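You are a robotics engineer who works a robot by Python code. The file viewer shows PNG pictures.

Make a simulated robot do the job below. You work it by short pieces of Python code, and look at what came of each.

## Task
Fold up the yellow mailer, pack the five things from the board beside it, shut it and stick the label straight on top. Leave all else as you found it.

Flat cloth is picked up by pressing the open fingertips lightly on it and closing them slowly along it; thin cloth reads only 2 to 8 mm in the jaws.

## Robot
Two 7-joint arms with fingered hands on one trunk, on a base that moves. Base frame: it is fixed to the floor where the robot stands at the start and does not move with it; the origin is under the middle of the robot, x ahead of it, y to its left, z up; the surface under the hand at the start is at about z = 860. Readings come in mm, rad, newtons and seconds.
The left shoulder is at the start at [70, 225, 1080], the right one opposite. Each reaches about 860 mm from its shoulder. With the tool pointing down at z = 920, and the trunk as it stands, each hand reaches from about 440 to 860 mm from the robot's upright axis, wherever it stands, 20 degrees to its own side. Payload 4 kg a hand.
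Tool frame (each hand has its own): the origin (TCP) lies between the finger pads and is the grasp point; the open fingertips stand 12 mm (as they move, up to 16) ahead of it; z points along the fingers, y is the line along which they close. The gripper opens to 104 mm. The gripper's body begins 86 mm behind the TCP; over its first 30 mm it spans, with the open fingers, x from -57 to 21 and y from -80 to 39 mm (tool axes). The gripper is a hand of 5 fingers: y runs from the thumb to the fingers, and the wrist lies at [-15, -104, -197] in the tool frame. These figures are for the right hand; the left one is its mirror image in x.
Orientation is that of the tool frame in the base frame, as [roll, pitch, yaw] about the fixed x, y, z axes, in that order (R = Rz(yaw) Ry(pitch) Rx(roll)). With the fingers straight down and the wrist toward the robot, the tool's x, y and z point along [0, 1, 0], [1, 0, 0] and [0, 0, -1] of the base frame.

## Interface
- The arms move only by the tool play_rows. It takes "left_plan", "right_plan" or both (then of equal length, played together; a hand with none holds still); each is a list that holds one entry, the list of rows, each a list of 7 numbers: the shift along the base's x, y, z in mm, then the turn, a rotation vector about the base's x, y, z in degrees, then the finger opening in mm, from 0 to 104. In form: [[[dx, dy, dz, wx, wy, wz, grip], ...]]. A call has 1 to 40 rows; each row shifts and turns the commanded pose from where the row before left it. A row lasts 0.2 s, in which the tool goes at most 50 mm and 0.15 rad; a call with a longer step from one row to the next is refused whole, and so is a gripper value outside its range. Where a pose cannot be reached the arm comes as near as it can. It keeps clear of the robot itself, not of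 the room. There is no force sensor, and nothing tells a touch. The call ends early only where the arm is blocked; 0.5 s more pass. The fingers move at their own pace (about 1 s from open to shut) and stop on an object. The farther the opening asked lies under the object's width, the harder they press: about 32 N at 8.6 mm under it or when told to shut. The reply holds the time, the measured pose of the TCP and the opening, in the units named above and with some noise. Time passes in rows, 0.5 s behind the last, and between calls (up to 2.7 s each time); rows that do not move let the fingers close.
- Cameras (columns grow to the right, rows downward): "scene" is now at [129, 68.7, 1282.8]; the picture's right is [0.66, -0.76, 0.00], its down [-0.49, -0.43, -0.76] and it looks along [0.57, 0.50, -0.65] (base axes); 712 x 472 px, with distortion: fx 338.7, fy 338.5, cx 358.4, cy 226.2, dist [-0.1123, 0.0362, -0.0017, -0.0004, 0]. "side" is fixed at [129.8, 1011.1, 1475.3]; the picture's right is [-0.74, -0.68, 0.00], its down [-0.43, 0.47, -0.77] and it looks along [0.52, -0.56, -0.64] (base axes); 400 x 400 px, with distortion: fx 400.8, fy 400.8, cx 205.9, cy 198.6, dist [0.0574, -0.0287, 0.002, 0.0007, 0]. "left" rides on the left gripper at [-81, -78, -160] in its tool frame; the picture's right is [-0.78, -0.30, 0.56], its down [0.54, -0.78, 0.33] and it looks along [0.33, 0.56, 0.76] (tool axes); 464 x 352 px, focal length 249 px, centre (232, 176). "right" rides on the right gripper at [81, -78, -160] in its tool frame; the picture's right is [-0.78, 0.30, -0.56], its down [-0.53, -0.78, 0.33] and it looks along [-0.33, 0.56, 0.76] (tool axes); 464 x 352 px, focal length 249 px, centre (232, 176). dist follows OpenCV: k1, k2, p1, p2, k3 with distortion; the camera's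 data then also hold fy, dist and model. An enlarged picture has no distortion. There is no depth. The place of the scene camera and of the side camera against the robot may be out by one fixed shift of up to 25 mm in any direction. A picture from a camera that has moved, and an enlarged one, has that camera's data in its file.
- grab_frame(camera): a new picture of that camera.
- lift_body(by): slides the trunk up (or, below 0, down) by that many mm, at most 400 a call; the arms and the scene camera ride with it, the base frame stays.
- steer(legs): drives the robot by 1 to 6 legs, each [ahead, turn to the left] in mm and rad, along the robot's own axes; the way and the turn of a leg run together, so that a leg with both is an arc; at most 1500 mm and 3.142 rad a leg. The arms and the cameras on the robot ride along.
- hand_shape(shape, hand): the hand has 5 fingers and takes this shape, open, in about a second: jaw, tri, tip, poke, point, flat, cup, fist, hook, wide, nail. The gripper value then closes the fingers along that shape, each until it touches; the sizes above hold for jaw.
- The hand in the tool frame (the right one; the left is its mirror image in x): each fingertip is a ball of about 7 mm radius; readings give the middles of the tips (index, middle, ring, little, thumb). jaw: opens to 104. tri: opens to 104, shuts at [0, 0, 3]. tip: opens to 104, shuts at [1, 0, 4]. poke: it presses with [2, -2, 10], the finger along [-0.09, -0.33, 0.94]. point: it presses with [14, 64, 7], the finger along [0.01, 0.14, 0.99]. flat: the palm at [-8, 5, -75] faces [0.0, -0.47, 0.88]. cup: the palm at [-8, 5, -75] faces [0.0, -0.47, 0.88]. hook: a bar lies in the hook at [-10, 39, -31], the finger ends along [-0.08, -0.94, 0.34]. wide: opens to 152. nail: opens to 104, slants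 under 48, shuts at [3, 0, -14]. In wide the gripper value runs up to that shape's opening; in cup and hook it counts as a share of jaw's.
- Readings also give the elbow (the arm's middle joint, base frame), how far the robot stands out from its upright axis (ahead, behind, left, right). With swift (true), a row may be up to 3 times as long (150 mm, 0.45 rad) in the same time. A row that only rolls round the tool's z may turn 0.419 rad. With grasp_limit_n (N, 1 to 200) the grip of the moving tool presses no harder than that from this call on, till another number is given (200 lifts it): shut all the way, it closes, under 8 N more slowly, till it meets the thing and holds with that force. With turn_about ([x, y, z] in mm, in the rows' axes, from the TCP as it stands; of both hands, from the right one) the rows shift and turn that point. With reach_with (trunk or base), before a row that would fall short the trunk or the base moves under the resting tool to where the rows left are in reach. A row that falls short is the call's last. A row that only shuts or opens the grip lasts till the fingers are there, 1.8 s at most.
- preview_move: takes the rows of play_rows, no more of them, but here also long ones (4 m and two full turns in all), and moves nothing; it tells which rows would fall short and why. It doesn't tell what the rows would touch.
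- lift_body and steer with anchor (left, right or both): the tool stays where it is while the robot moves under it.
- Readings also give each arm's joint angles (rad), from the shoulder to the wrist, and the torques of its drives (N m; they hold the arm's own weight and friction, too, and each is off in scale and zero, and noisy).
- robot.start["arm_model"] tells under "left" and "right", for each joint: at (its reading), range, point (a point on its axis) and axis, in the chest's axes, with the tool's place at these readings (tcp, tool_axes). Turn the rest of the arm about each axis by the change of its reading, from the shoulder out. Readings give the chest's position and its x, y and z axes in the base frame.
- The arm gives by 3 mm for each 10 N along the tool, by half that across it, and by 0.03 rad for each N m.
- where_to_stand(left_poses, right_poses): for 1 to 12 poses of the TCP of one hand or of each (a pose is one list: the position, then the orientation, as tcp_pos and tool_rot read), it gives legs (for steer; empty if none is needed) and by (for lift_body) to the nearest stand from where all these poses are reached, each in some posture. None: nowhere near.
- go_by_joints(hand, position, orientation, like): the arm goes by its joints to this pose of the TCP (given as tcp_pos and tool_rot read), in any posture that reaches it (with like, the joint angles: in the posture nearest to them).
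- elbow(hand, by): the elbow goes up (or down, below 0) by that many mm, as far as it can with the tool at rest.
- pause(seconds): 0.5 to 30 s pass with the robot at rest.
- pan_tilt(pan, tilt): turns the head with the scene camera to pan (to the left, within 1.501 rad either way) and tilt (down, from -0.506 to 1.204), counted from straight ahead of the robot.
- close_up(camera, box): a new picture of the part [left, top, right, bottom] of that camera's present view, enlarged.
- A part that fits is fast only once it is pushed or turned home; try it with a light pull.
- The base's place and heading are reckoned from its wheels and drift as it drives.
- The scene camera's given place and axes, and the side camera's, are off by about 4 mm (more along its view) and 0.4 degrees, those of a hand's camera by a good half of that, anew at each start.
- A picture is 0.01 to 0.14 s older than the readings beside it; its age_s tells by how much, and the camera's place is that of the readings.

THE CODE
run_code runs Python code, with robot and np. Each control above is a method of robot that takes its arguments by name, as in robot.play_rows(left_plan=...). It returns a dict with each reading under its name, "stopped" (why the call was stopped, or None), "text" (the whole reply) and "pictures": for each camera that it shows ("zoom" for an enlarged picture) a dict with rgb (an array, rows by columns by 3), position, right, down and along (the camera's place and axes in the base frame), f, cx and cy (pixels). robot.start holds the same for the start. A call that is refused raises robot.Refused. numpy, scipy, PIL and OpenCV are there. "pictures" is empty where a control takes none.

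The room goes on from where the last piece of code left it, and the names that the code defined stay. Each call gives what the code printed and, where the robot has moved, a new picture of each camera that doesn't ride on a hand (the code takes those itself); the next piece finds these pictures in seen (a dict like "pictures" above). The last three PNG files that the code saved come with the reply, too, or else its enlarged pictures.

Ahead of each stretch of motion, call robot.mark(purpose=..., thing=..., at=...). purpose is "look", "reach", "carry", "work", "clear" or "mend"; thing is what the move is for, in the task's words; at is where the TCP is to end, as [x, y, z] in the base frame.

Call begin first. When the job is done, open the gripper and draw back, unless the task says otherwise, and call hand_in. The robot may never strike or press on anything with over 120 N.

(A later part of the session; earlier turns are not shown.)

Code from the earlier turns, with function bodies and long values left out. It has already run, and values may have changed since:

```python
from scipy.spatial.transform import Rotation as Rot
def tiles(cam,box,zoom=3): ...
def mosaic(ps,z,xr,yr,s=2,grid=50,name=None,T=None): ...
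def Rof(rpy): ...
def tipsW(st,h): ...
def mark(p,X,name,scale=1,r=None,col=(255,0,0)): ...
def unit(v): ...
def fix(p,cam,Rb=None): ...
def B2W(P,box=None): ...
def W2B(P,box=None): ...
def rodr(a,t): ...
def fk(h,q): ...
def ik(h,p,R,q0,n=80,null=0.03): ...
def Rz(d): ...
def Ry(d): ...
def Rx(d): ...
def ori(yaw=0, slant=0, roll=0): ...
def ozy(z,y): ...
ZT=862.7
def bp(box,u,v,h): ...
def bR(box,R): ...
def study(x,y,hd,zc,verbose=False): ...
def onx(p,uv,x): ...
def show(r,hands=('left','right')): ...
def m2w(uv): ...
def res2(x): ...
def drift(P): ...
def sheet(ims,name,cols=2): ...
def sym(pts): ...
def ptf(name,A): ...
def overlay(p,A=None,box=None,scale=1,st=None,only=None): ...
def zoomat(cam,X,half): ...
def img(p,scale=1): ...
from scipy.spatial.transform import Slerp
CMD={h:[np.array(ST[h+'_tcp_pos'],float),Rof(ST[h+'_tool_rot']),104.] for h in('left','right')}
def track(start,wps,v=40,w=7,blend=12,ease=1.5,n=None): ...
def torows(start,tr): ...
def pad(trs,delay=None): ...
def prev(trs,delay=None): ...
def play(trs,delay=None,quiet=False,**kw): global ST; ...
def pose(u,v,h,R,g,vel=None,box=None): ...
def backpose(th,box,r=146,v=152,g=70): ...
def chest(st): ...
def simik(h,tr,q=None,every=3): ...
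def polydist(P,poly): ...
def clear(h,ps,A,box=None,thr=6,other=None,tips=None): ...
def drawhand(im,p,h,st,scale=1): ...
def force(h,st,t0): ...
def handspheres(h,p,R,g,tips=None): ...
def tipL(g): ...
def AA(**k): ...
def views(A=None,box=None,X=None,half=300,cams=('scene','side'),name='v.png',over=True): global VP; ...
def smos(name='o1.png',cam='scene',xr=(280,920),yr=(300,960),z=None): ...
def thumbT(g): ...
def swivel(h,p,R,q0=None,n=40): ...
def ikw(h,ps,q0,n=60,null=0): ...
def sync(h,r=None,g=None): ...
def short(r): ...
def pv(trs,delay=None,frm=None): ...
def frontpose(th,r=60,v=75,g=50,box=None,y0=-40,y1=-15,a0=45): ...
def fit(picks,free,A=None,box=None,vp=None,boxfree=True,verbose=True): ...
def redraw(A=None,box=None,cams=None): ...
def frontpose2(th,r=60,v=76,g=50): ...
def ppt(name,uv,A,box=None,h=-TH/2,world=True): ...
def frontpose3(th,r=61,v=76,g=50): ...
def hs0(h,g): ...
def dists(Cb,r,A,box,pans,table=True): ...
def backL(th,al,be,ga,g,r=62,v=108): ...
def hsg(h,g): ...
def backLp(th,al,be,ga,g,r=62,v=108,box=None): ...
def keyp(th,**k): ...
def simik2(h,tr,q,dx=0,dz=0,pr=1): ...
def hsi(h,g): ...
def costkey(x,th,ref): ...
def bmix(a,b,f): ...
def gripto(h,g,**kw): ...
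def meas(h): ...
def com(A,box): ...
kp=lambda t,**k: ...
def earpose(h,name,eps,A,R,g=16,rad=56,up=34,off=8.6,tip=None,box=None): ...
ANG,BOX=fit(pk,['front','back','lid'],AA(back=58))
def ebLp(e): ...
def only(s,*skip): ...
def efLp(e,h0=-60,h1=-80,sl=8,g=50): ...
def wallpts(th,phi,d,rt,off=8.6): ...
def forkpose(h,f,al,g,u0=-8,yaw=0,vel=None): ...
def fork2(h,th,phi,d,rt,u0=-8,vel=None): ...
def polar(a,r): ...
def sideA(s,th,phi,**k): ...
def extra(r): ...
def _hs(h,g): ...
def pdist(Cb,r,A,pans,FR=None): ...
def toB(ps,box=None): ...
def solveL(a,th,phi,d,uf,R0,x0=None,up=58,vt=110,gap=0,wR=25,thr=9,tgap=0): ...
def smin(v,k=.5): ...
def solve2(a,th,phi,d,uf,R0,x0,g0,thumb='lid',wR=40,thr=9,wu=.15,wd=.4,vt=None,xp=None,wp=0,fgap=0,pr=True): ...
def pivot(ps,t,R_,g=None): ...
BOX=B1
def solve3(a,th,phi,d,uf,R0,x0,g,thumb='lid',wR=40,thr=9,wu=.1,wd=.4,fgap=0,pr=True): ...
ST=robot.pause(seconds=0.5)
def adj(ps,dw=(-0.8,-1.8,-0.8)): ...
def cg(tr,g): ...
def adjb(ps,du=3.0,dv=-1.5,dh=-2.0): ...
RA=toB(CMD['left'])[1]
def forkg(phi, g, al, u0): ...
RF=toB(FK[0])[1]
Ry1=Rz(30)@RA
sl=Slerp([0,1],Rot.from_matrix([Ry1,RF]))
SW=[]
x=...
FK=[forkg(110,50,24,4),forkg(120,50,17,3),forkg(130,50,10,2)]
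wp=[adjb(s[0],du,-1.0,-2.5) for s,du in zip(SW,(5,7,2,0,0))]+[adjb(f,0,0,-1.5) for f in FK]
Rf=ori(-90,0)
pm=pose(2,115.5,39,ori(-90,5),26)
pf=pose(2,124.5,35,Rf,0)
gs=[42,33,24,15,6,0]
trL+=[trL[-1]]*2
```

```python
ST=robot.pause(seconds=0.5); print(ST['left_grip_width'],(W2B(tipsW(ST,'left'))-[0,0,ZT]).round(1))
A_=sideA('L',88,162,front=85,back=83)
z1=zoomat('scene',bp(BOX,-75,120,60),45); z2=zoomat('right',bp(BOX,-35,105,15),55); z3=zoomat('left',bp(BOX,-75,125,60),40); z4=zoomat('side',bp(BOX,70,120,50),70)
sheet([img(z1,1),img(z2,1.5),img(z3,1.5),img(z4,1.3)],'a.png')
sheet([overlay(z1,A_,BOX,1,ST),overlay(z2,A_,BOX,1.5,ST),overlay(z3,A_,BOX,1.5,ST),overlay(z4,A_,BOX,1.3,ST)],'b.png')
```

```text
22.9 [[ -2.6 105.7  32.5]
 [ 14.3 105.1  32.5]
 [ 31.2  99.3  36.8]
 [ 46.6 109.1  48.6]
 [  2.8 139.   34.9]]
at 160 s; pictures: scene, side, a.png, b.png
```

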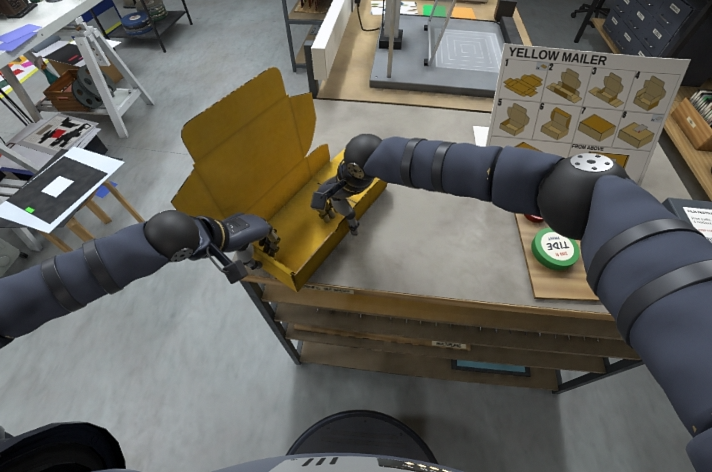

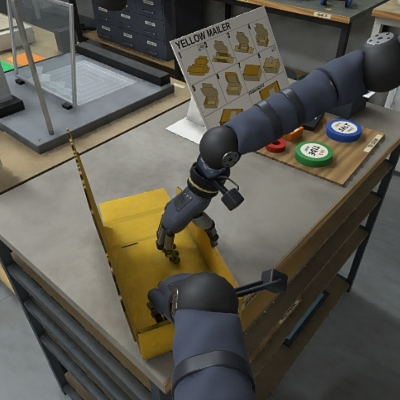

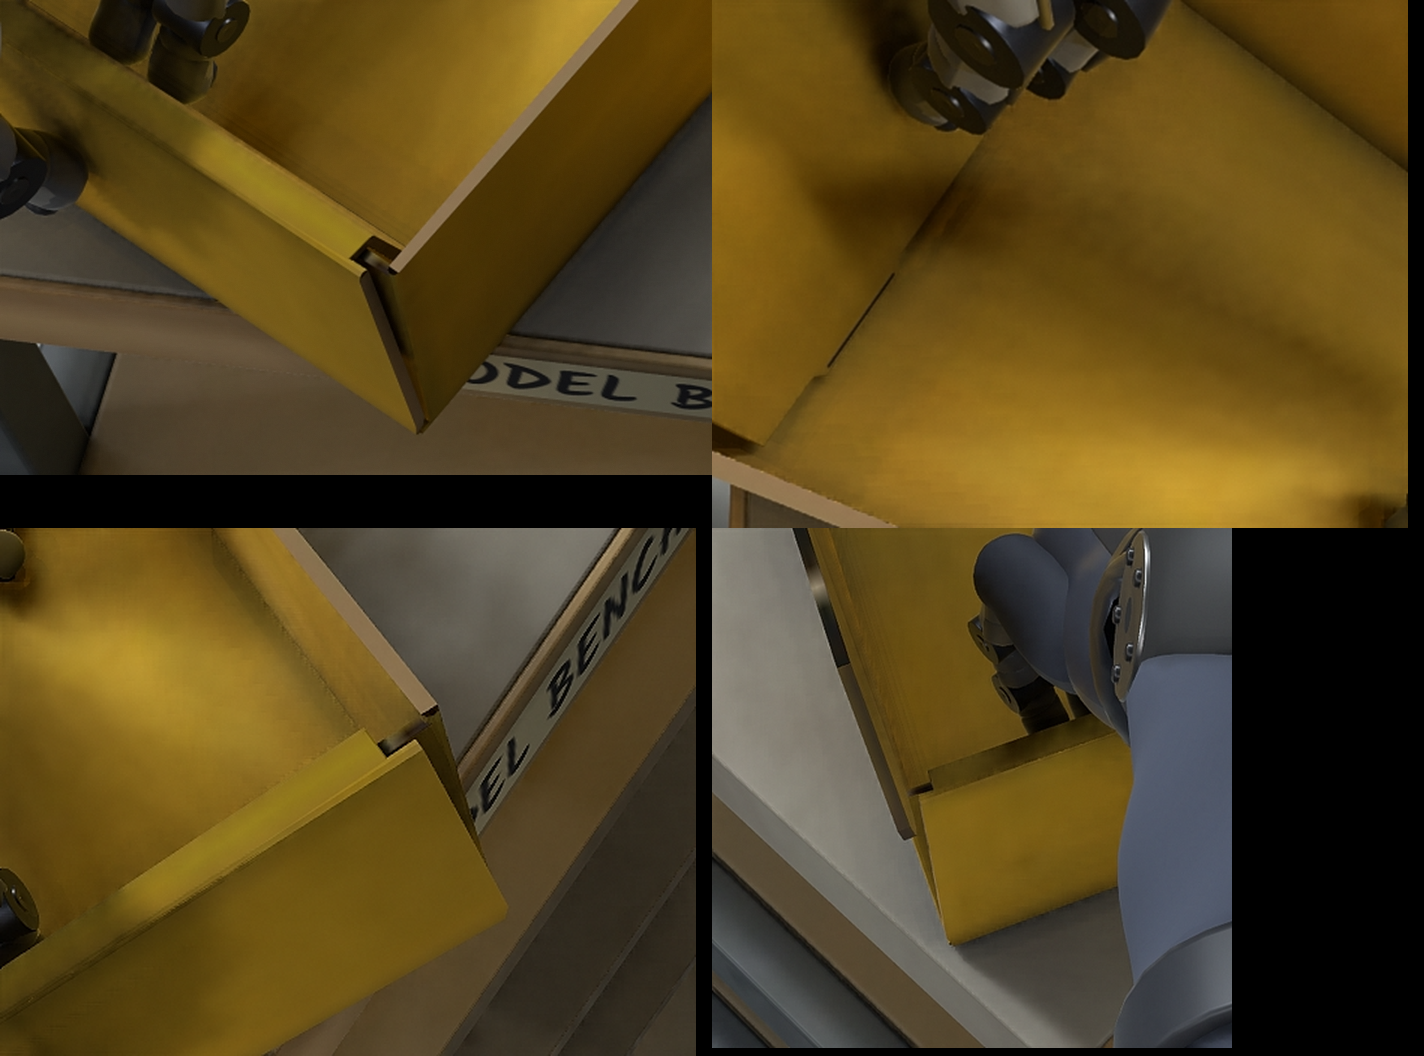

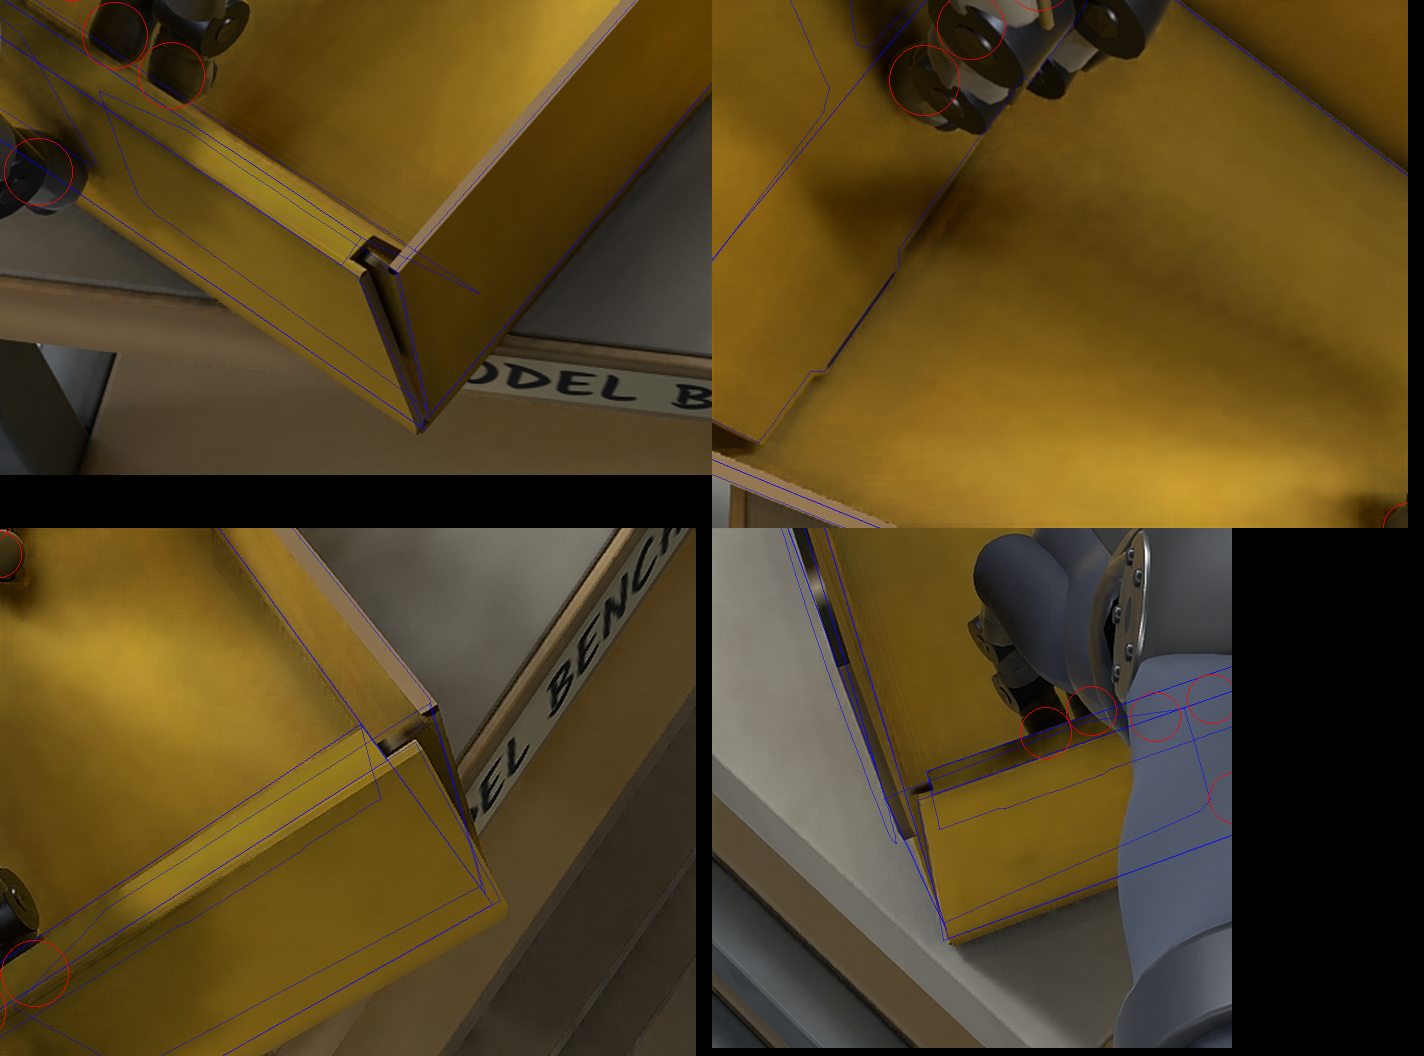

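```python
robot.mark(purpose='work',thing='yellow mailer: press the left tabs home',at=[float(v) for v in CMD['left'][0]])
pf=pose(2,124.8,33,Rf,0)
r=play({'left':[pf]*5},grasp_limit_n=200,quiet=True); print(r['left_grip_width'],extra(r)); print((W2B(tipsW(ST,'left'))-[0,0,ZT]).round(1))
A_=sideA('L',90,180,front=87,back=85)
z1=zoomat('scene',bp(BOX,-75,120,60),45); z2=zoomat('right',bp(BOX,-35,115,15),55); z3=zoomat('left',bp(BOX,-75,125,60),40); z4=zoomat('side',bp(BOX,70,120,50),70)
sheet([img(z1,1),img(z2,1.5),img(z3,1.5),img(z4,1.3)],'a.png')
sheet([overlay(z1,A_,BOX,1,ST),overlay(z2,A_,BOX,1.5,ST),overlay(z3,A_,BOX,1.5,ST),overlay(z4,A_,BOX,1.3,ST)],'b.png')
```

```text
left off [1.18 1.57 3.6 ] [-0.06 -0.39 -0.24] tips [[-6.8, 16.7, 4.3], [11.1, 17.7, 5.3], [28.1, 17.3, -1.0], [43.1, 13.9, -12.0], [-0.8, -12.7, 2.2]]
right off [-0.77  4.28  9.06] [ 1.41 -0.81  0.05] tips 
18.2 ["left joints allow a turn about the tool's z of: [3.491, -1.571]"]
[[ -2.9 107.7  32.4]
 [ 15.  106.6  31.4]
 [ 32.  107.   37.8]
 [ 46.9 110.4  48.8]
 [  3.2 137.1  34.3]]
at 161 s; pictures: scene, side, a.png, b.png
```

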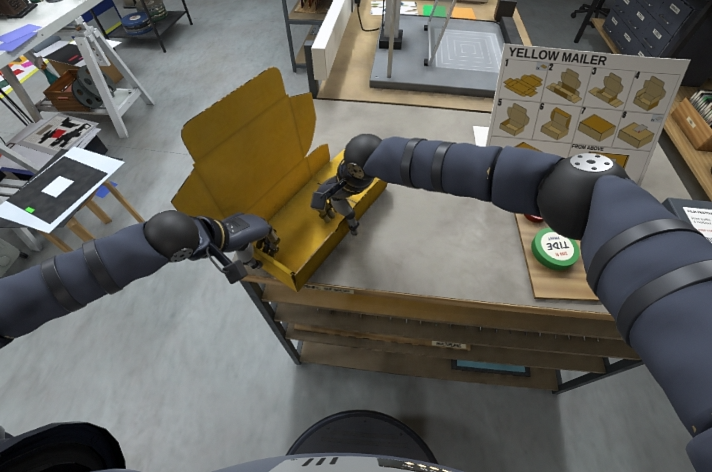

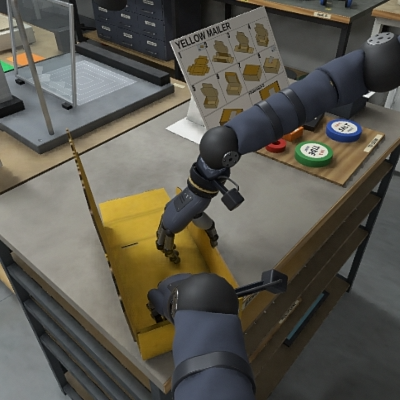

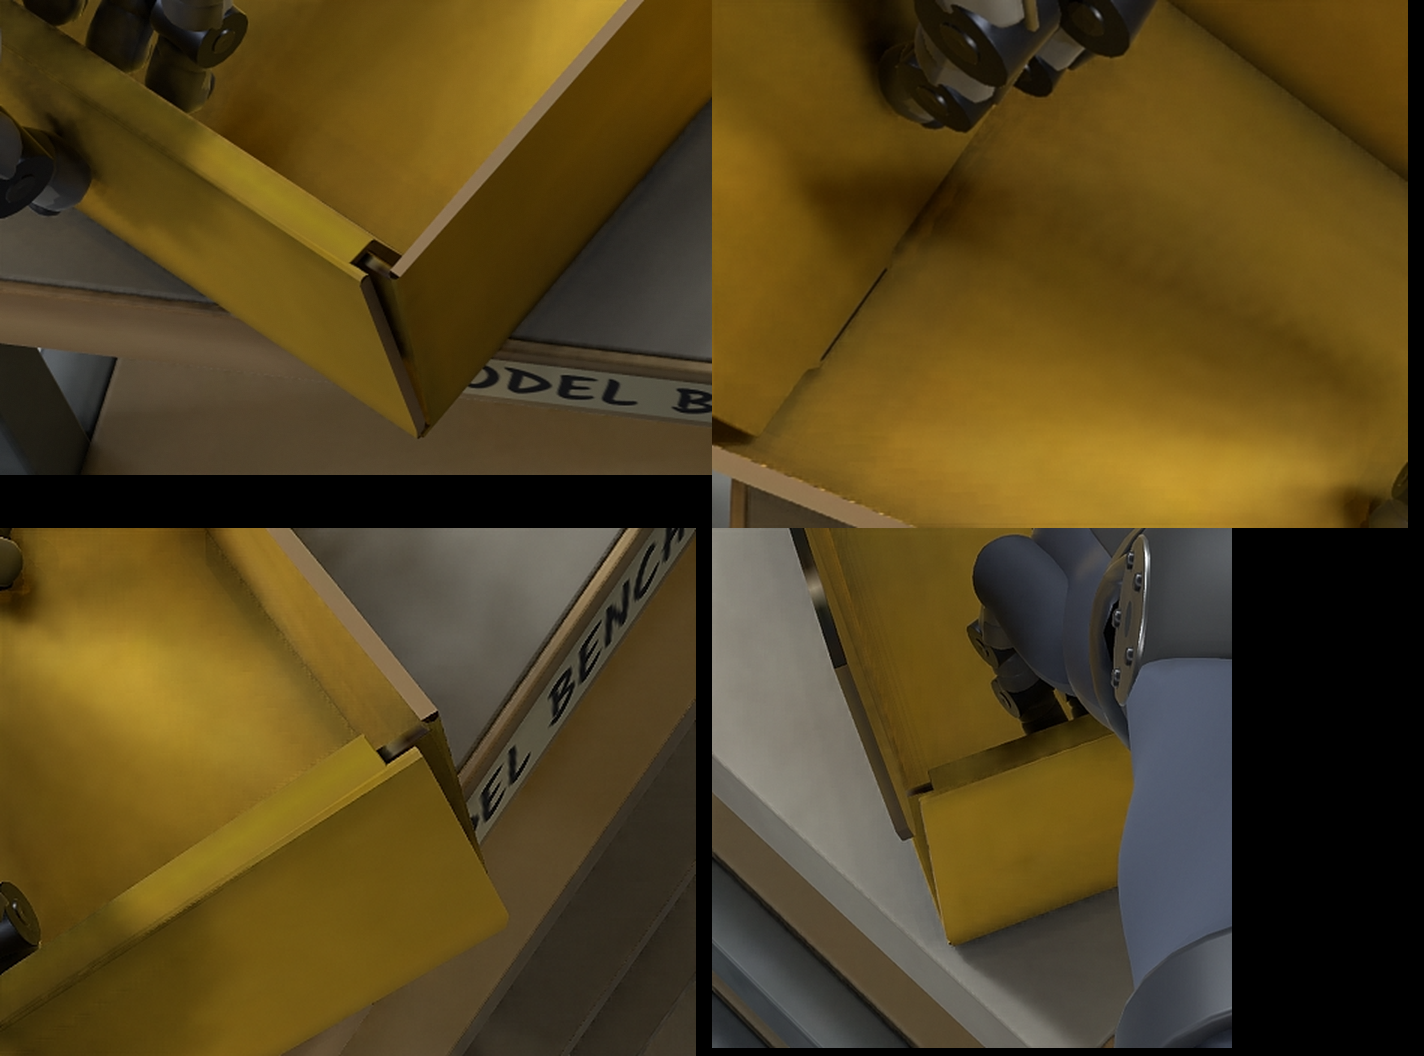

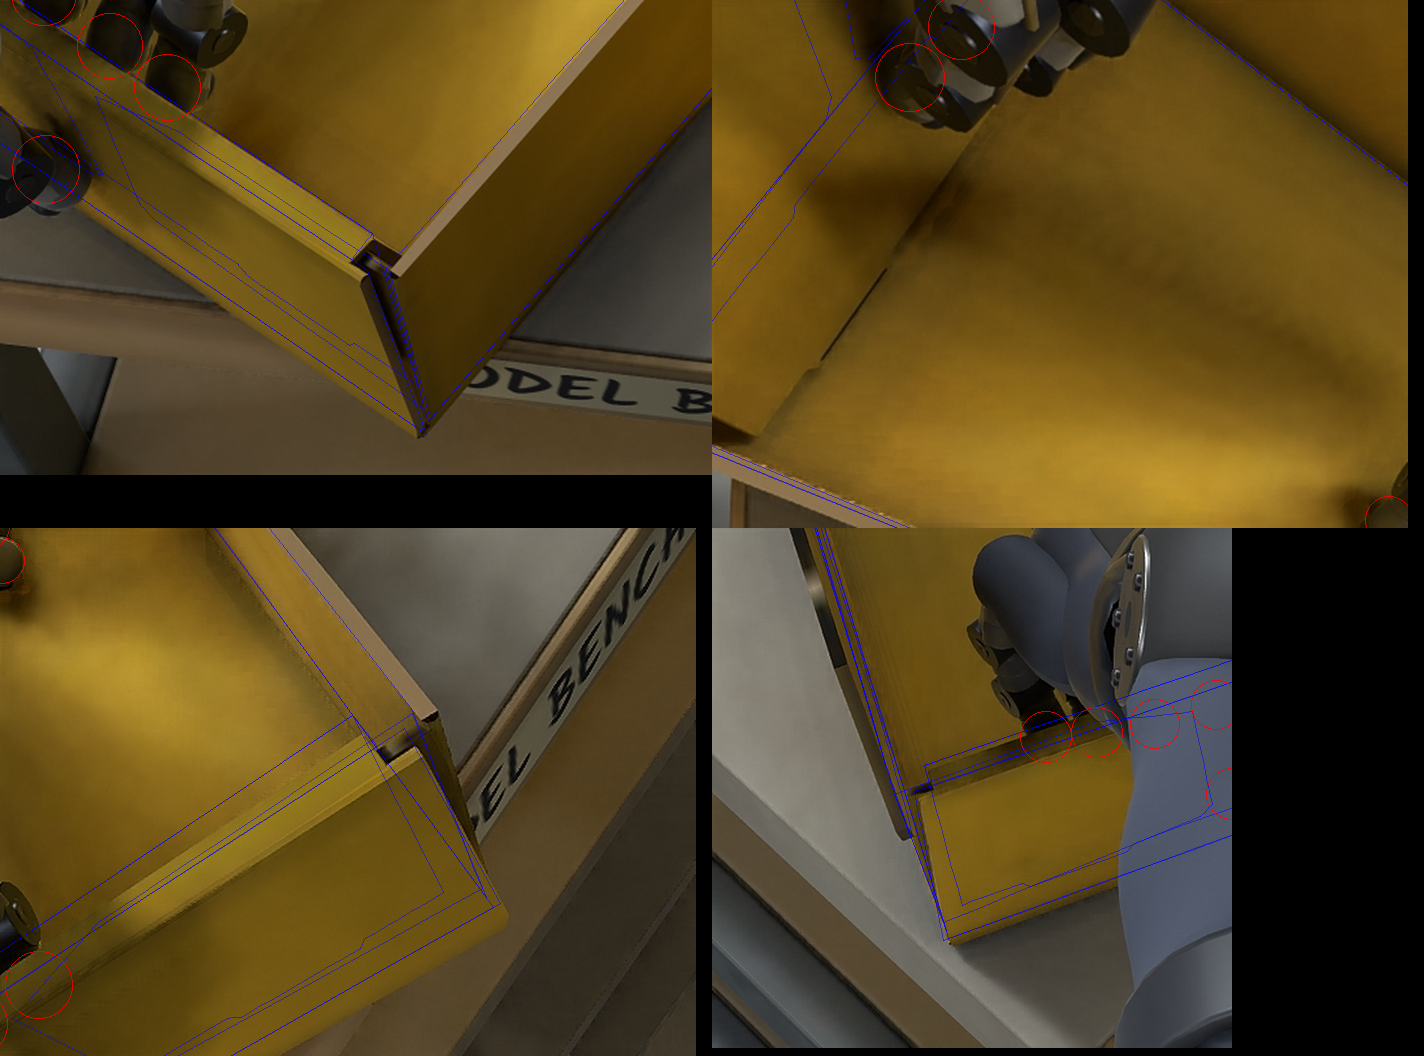

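```python
p1=pose(2,122.5,14,ori(-90,0),0)
print(clear('left',(p1[0]+[0,0,2],p1[1],22.),sideA('L',90,165),thr=4,other=meas('right')))
robot.mark(purpose='work',thing='yellow mailer: press the left tabs home',at=[float(v) for v in p1[0]])
r=play({'left':track(CMD['left'],[p1],v=6,blend=0)},grasp_limit_n=8,quiet=True); print(r['left_grip_width']); print((W2B(tipsW(ST,'left'))-[0,0,ZT]).round(1))
p2=pose(2,124.5,16,ori(-90,9),0)
r=play({'left':[p1]*3+track(p1,[p2],v=2,w=2.5,blend=0)+[p2]},grasp_limit_n=200,quiet=True); print(r['left_grip_width'],extra(r)); print((W2B(tipsW(ST,'left'))-[0,0,ZT]).round(1))
def corner(A_):
    z1=zoomat('scene',bp(BOX,-75,120,60),45); z2=zoomat('right',bp(BOX,-25,115,15),65); z3=zoomat('left',bp(BOX,-75,125,60),40); z4=zoomat('side',bp(BOX,70,120,50),70)
    sheet([img(z1,1),img(z2,1.5),img(z3,1.5),img(z4,1.3)],'a.png')
    sheet([overlay(z1,A_,BOX,1,ST),overlay(z2,A_,BOX,1.5,ST),overlay(z3,A_,BOX,1.5,ST),overlay(z4,A_,BOX,1.3,ST)],'b.png')
corner(sideA('L',90,180,front=86,back=84))
```

```text
inL/indextip:-7.0 inL/middletip:-7.0 inL/ringtip:-5.6 inL/littletip:-0.1
left off [2.61 0.17 7.4 ] [ 0.07 -0.9  -0.3 ] tips [[-5.2, 16.3, 2.5], [10.8, 16.9, 4.1], [28.2, 16.3, -0.1], [43.1, 13.9, -12.0], [0.1, -17.8, 3.0]]
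right off [-0.97  3.58  8.66] [ 1.27 -0.93 -0.18] tips 
20.8
[[ -2.  103.9  19.1]
 [ 14.  103.2  17.6]
 [ 31.4 103.8  21.9]
 [ 46.2 106.3  33.9]
 [  3.5 138.   18.2]]
left off [-0.79  3.8   2.8 ] [ 0.24  0.1  -0.47] tips [[-7.1, 10.7, 3.1], [9.5, 10.7, 2.9], [26.6, 12.1, -0.3], [42.7, 13.4, -12.5], [-1.5, -7.2, -0.4]]
right off [-0.57  2.78  8.16] [ 1.27 -0.93 -0.18] tips 
12.2 ["left joints allow a turn about the tool's z of: [0.349, -2.269]"]
[[ -2.1 115.9  17.4]
 [ 14.5 115.8  17.6]
 [ 31.6 114.7  21. ]
 [ 47.6 115.2  33.3]
 [  3.6 134.1  18.1]]
at 165 s; pictures: scene, side, a.png, b.png
```

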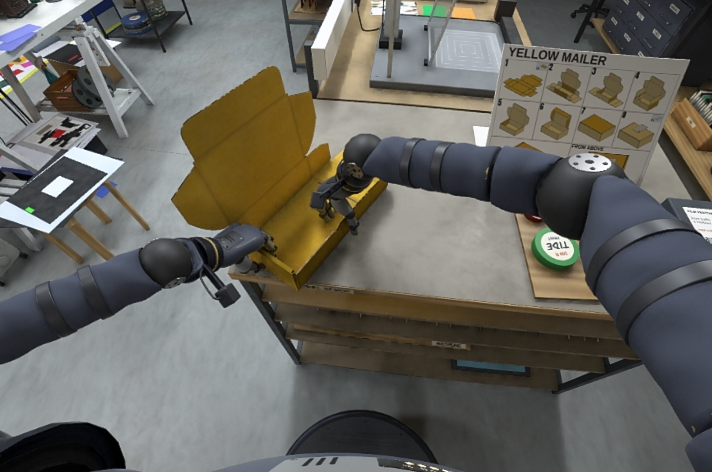

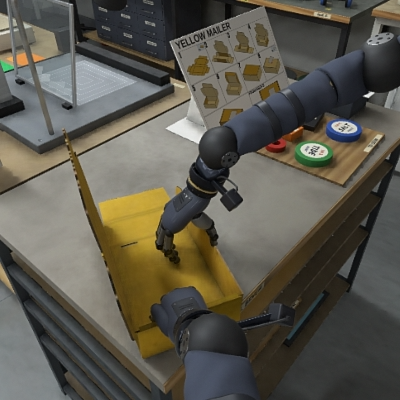

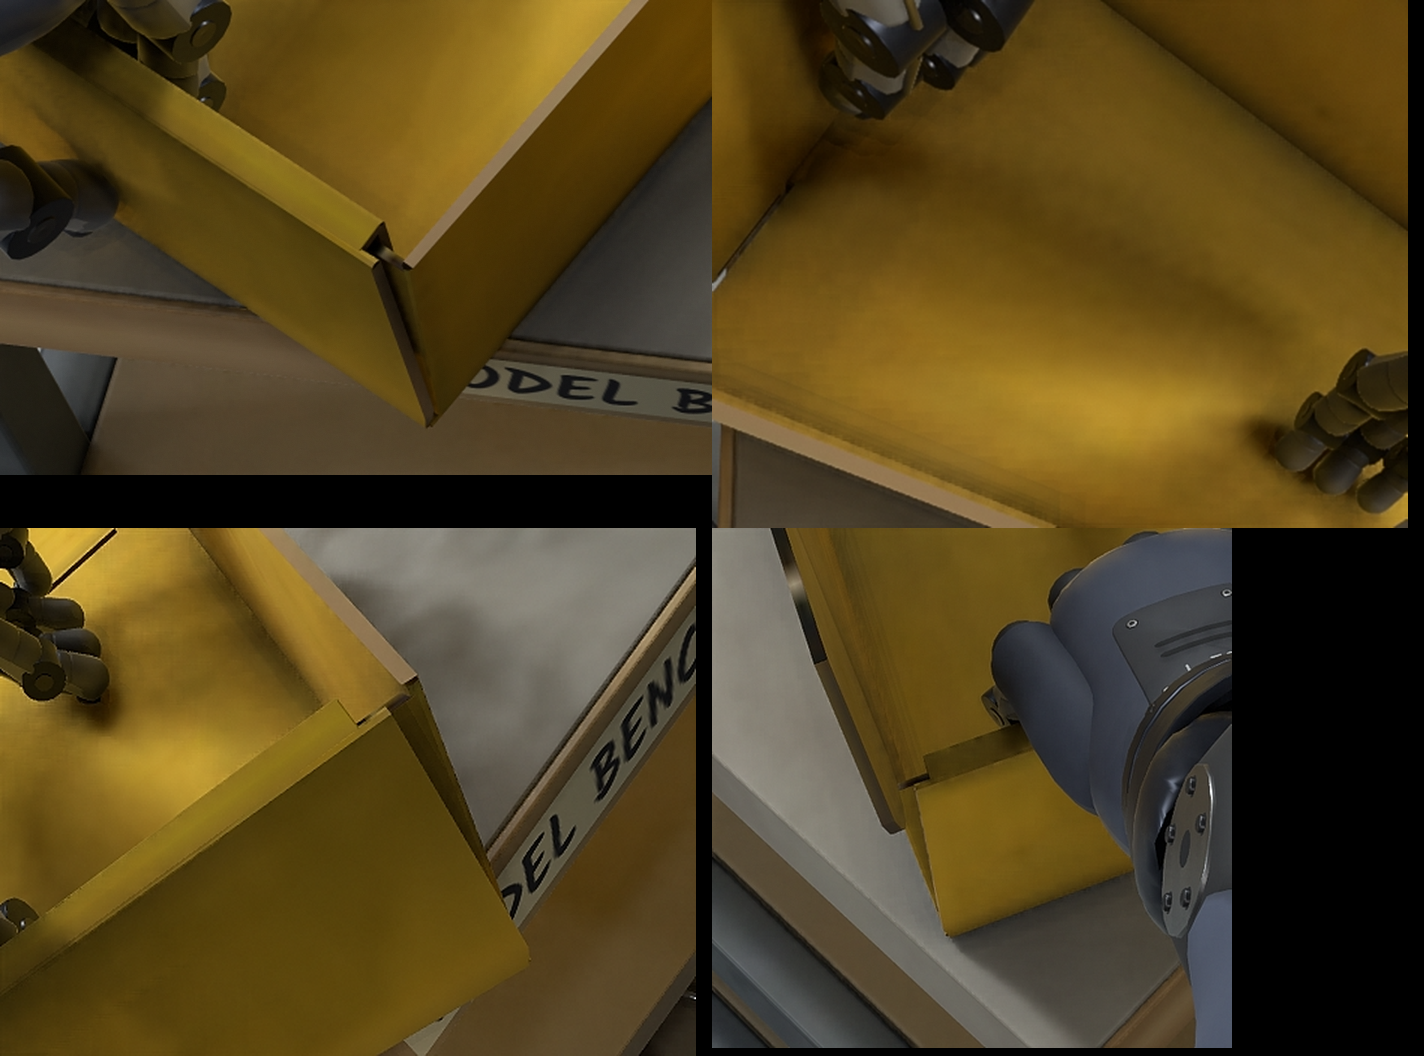

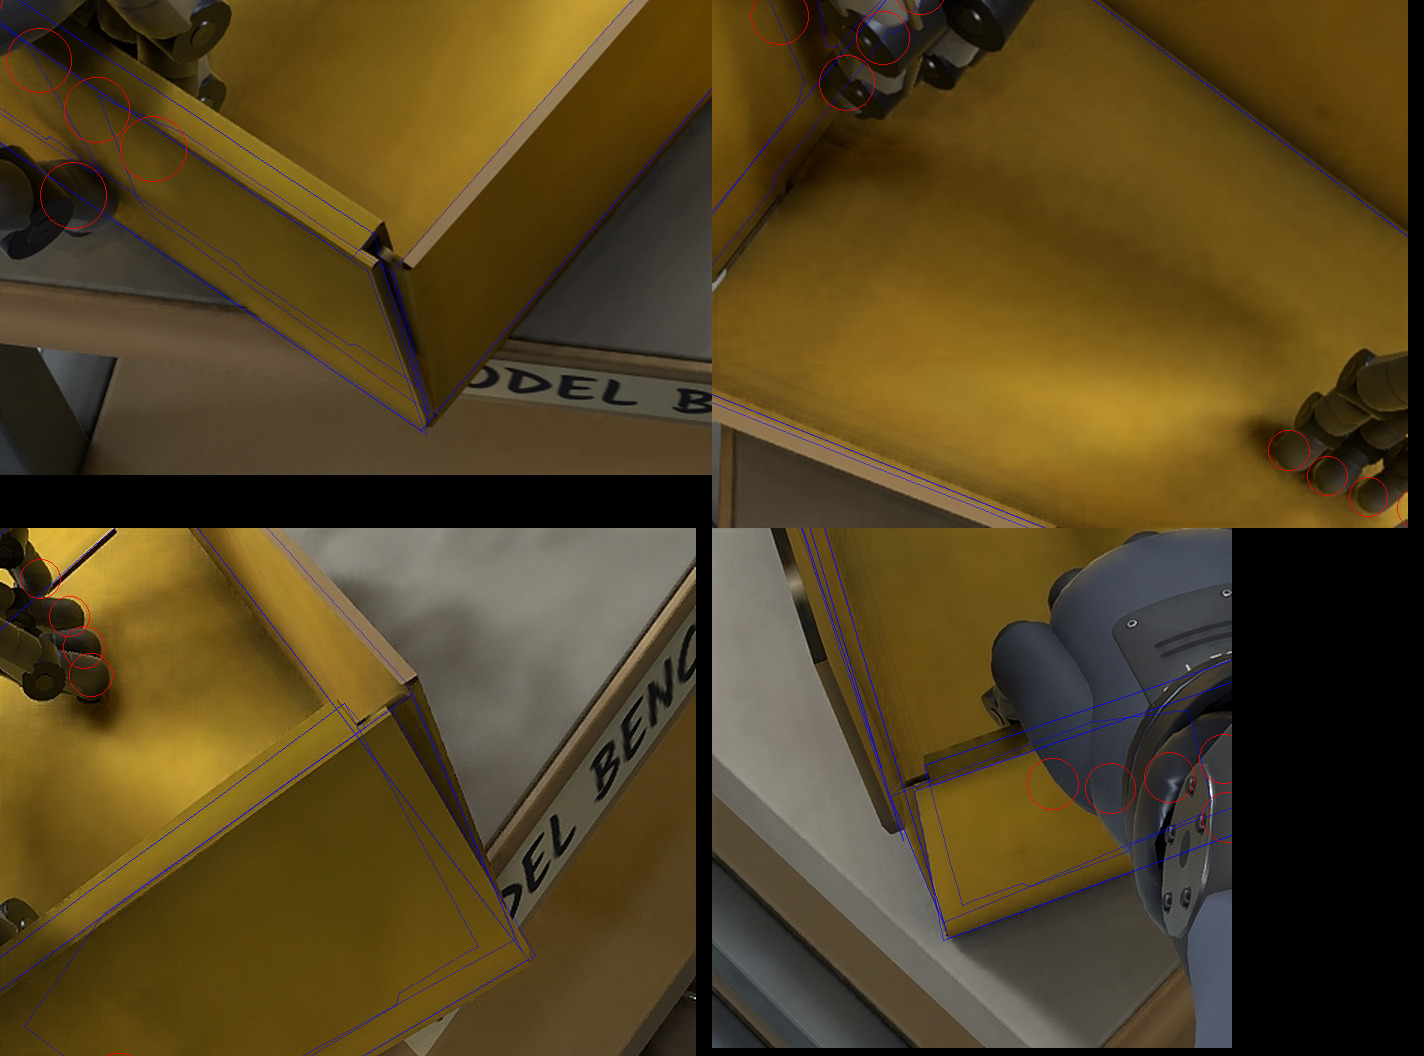

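```python
p3=pose(2,123.0,8.5,ori(-90,-1),0)
robot.mark(purpose='work',thing='yellow mailer: press the left wall down, tabs into the slots',at=[float(v) for v in p3[0]])
r=play({'left':track(CMD['left'],[p3],v=2,w=2.5,blend=0)},quiet=True); print(r['left_grip_width'],extra(r)); print((W2B(tipsW(ST,'left'))-[0,0,ZT]).round(1))
corner(sideA('L',90,180,front=86,back=84))
z=zoomat('right',bp(BOX,-45,118,5),35); img(z,2).save('c.png')
```

```text
left off [-0.94  3.75  8.9 ] [-0.11 -0.89 -0.35] tips [[-7.6, 8.9, 1.8], [11.2, 10.8, 2.2], [27.4, 10.2, -1.0], [42.0, 11.4, -12.7], [-2.3, -8.7, 1.2]]
right off [-1.37  3.38  8.46] [ 1.08 -1.01 -0.17] tips 
11.5 ["left joints allow a turn about the tool's z of: [3.491, -2.094]"]
[[ -2.7 116.6  15.5]
 [ 16.1 114.6  15.2]
 [ 32.3 115.1  18.5]
 [ 46.8 113.8  30.3]
 [  2.7 134.2  16.2]]
at 167 s; pictures: scene, side, a.png, b.png, c.png
```

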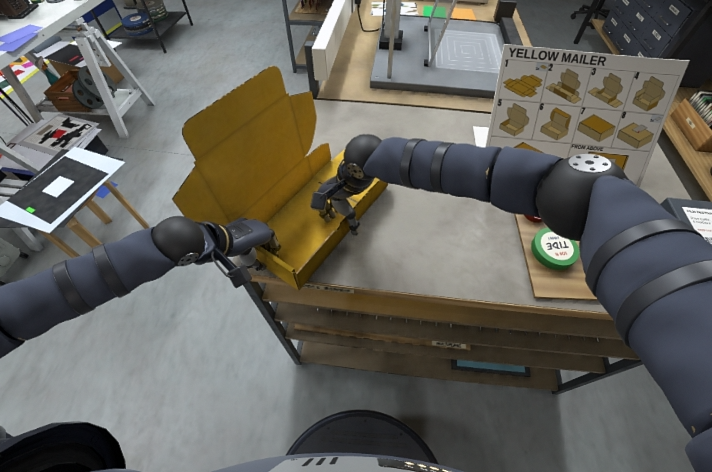

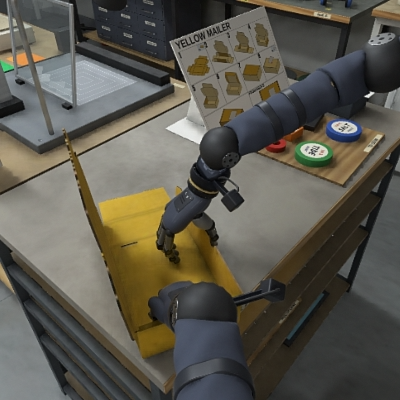

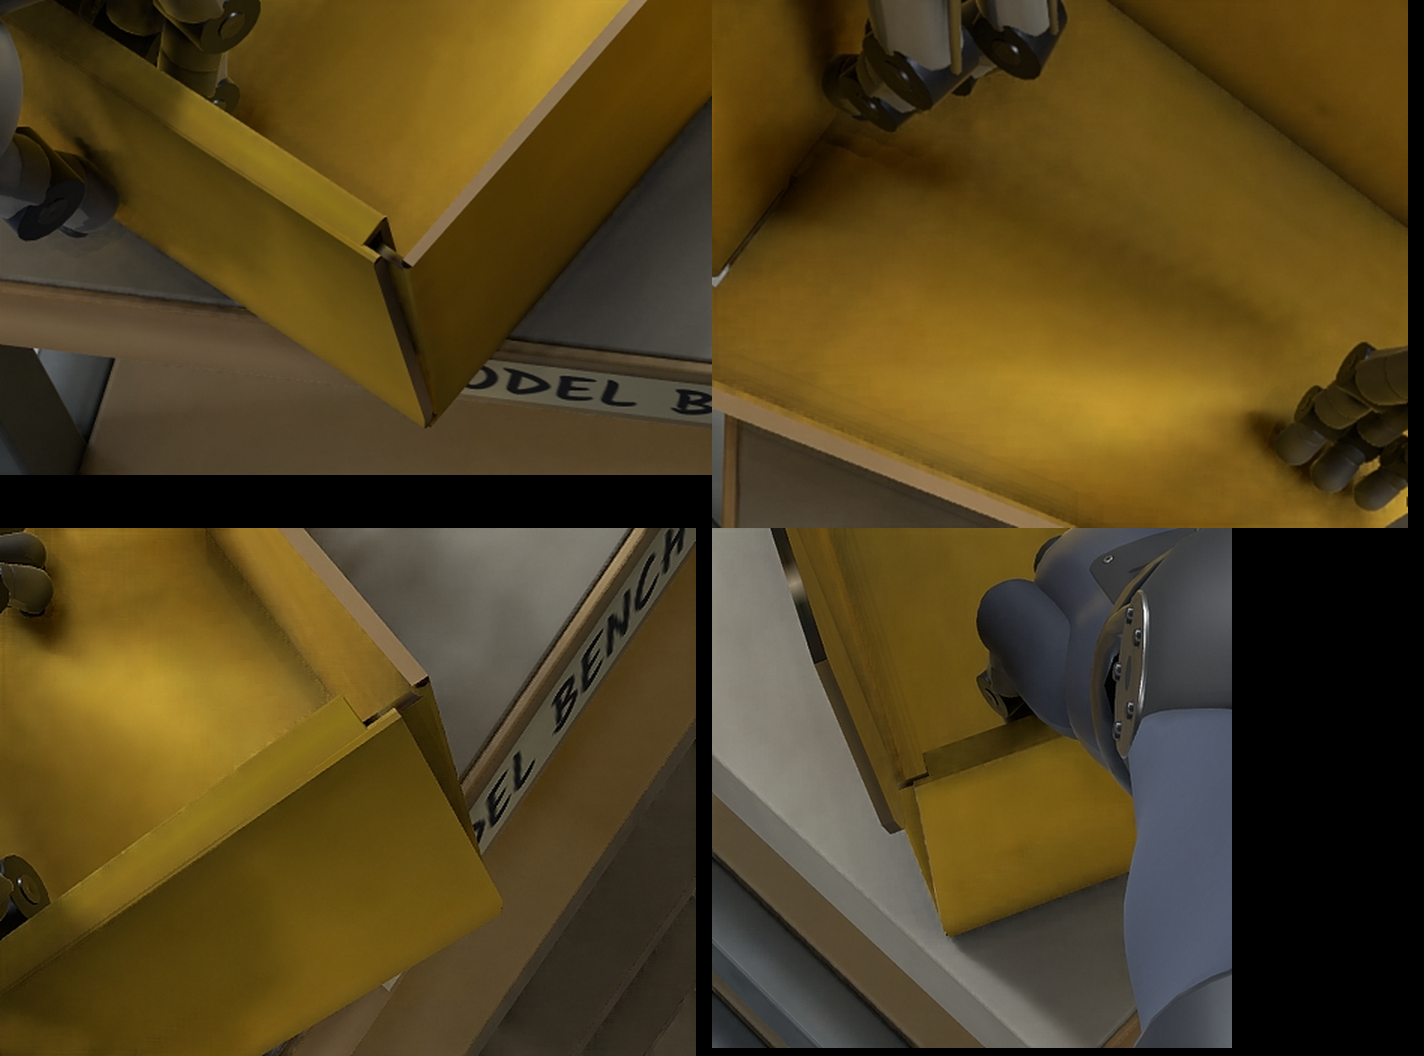

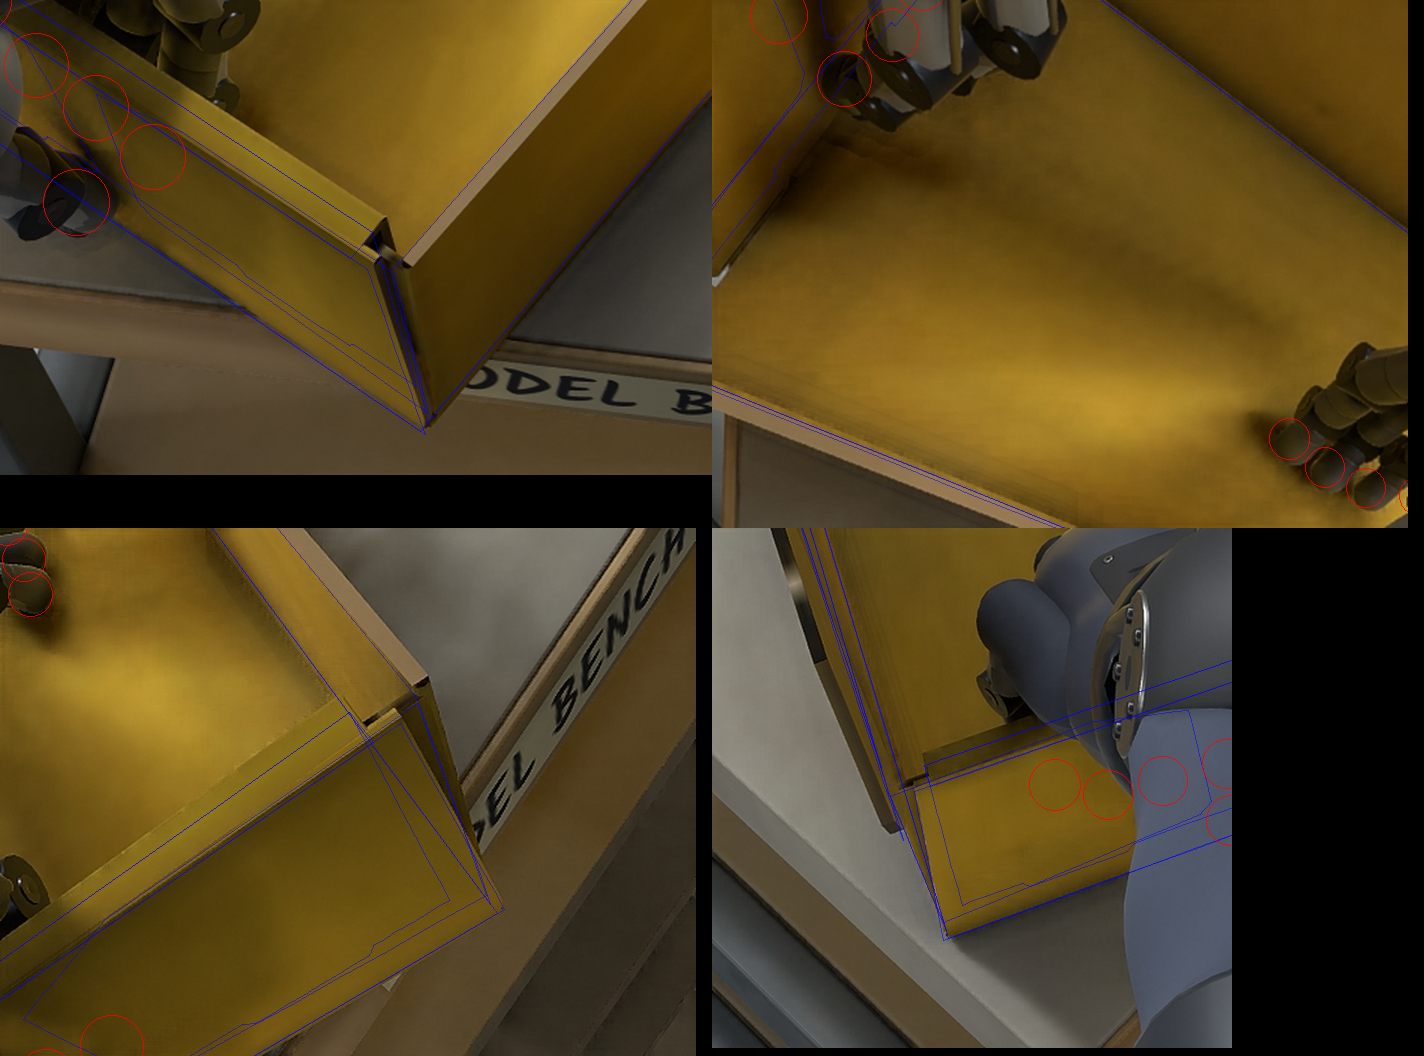

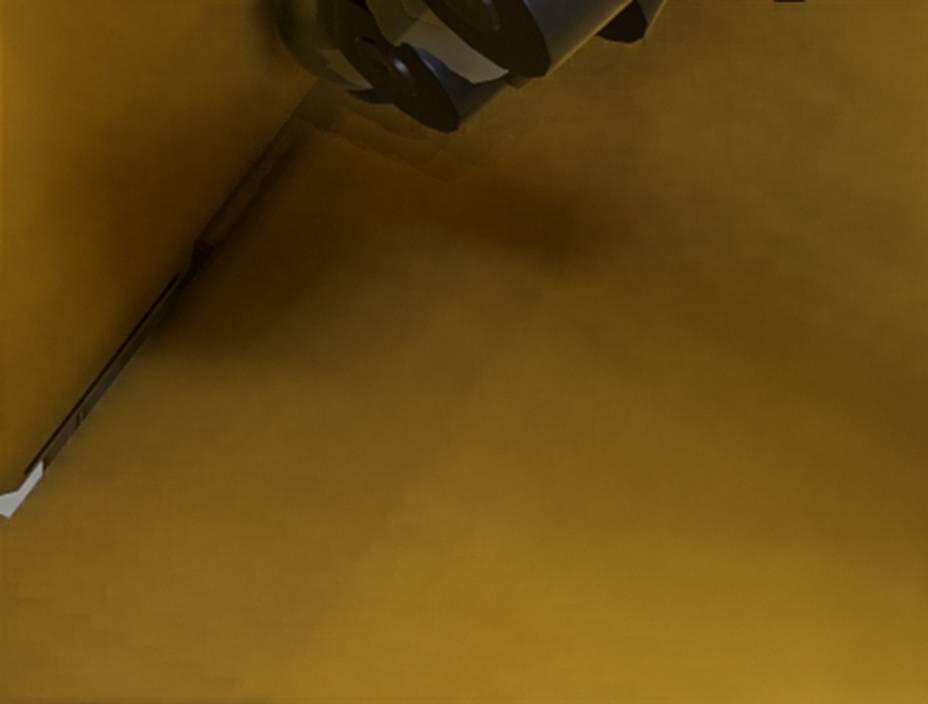

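```python
A_=sideA('L',91,179,front=85,back=83); ANG.update(A_)
def tipR(g): return np.array([6,g/2+7,3.8])
Rp=ori(-8,22)
def pressR(u,v,h,R=Rp,g=62.): return pose(*(np.array([u,v,h])-R@tipR(g)),R,g)
b=toB(CMD['right']); print(b[0])
w1=pose(-74,-38,60,ori(0,-8),62.); w2=pose(-80,10,112,ori(-3,8),62.); w3=pressR(-46,119.5,104); w4=pressR(-44,119.5,83); w5=pressR(-44,119.5,74.5)
trR=track(CMD['right'],[w1,w2,w3,w4+(12,)],v=30,w=7,blend=8)
for t in trR[1:]: print(toB(t)[0].round(),clear('right',t,A_,thr=6,other=meas('left')))
simik2('right',trR,np.array(ST['right_joint angles']),pr=4); pv({'right':trR+[w5]})
```

```text
[-69.38 -42.73  12.54]
[-73. -39.  49.] 
[-76. -25.  74.] 
[-78.  -5.  96.] 
[-80.  17. 110.] 
[-81.  46. 106.] 
[-82.  76. 101.] OTHER palm/indextip:28.5
[-83. 105.  96.] OTHER palm/indextip:23.9
[-82. 118.  87.] OTHER palm/indextip:25.3
[-82. 119.  76.] OTHER palm/index:25.0
[-81. 119.  72.] outL/indextip:5.3 spL/indextip:2.2 inL/indextip:3.6 OTHER palm/index:25.2
   0 [ 1.13  0.06 -1.5   1.07  1.14 -1.    0.07] 0.0 0.46 elbow [ 334.  302. 1162.]
   4 [ 0.94  0.31 -1.26  1.7   0.75 -0.95  0.32] 0.0 0.71 elbow [ 302.  217. 1117.]
   8 [ 0.56  0.26 -1.24  1.92  0.15 -0.91  0.57] 0.0 0.6 elbow [ 219.  228. 1031.]
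   10 [ 0.52  0.25 -1.23  1.88  0.12 -0.87  0.54] 0.0 0.63 elbow [ 208.  230. 1024.]
12 rows; every row is in reach right
at 167 s; pictures: scene, side
```

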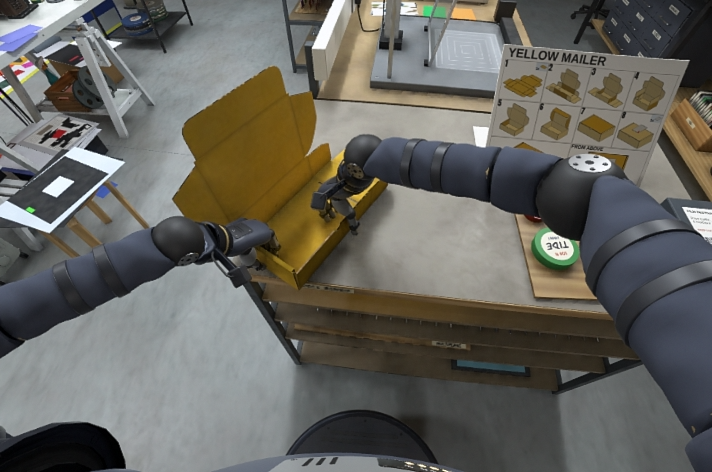

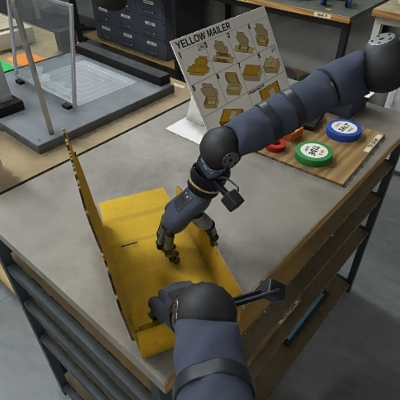

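```python
w3=pressR(-43,119,104); w4=pressR(-39,119,84)
trR=track(CMD['right'],[w1,w2,w3,w4+(12,)],v=30,w=7,blend=8)
robot.mark(purpose='reach',thing='yellow mailer: top of the left wall',at=[float(v) for v in w4[0]])
r=play({'right':trR},quiet=True); print((W2B(tipsW(ST,'right'))-[0,0,ZT]).round(1))
def corner2(A_):
    z1=zoomat('scene',bp(BOX,-55,120,60),55); z2=zoomat('right',bp(BOX,-55,120,65),45); z3=zoomat('left',bp(BOX,-55,125,65),45); z4=zoomat('side',bp(BOX,70,120,60),35)
    sheet([img(z1,1),img(z2,1.5),img(z3,1.5),img(z4,1.3)],'a.png')
    sheet([overlay(z1,A_,BOX,1,ST),overlay(z2,A_,BOX,1.5,ST),overlay(z3,A_,BOX,1.5,ST),overlay(z4,A_,BOX,1.3,ST)],'b.png'); return z1,z2,z3,z4
Z0=corner2(A_)
```

```text
left off [2.66 1.65 9.5 ] [ 0.01 -0.51 -0.41] tips 
right off [0.36 1.83 0.21] [-0.13 -0.05 -0.07] tips [[6.1, 37.8, 4.5], [-11.2, 38.6, 3.9], [-27.9, 38.7, 0.4], [-42.0, 39.9, -12.2], [-0.4, -38.6, 3.0]]
[[ -37.1  119.5   83.4]
 [ -39.   102.3   84.3]
 [ -42.6   86.    87.6]
 [ -48.1   72.5   99.8]
 [-108.7  123.1   56.3]]
at 170 s; pictures: scene, side, a.png, b.png
```

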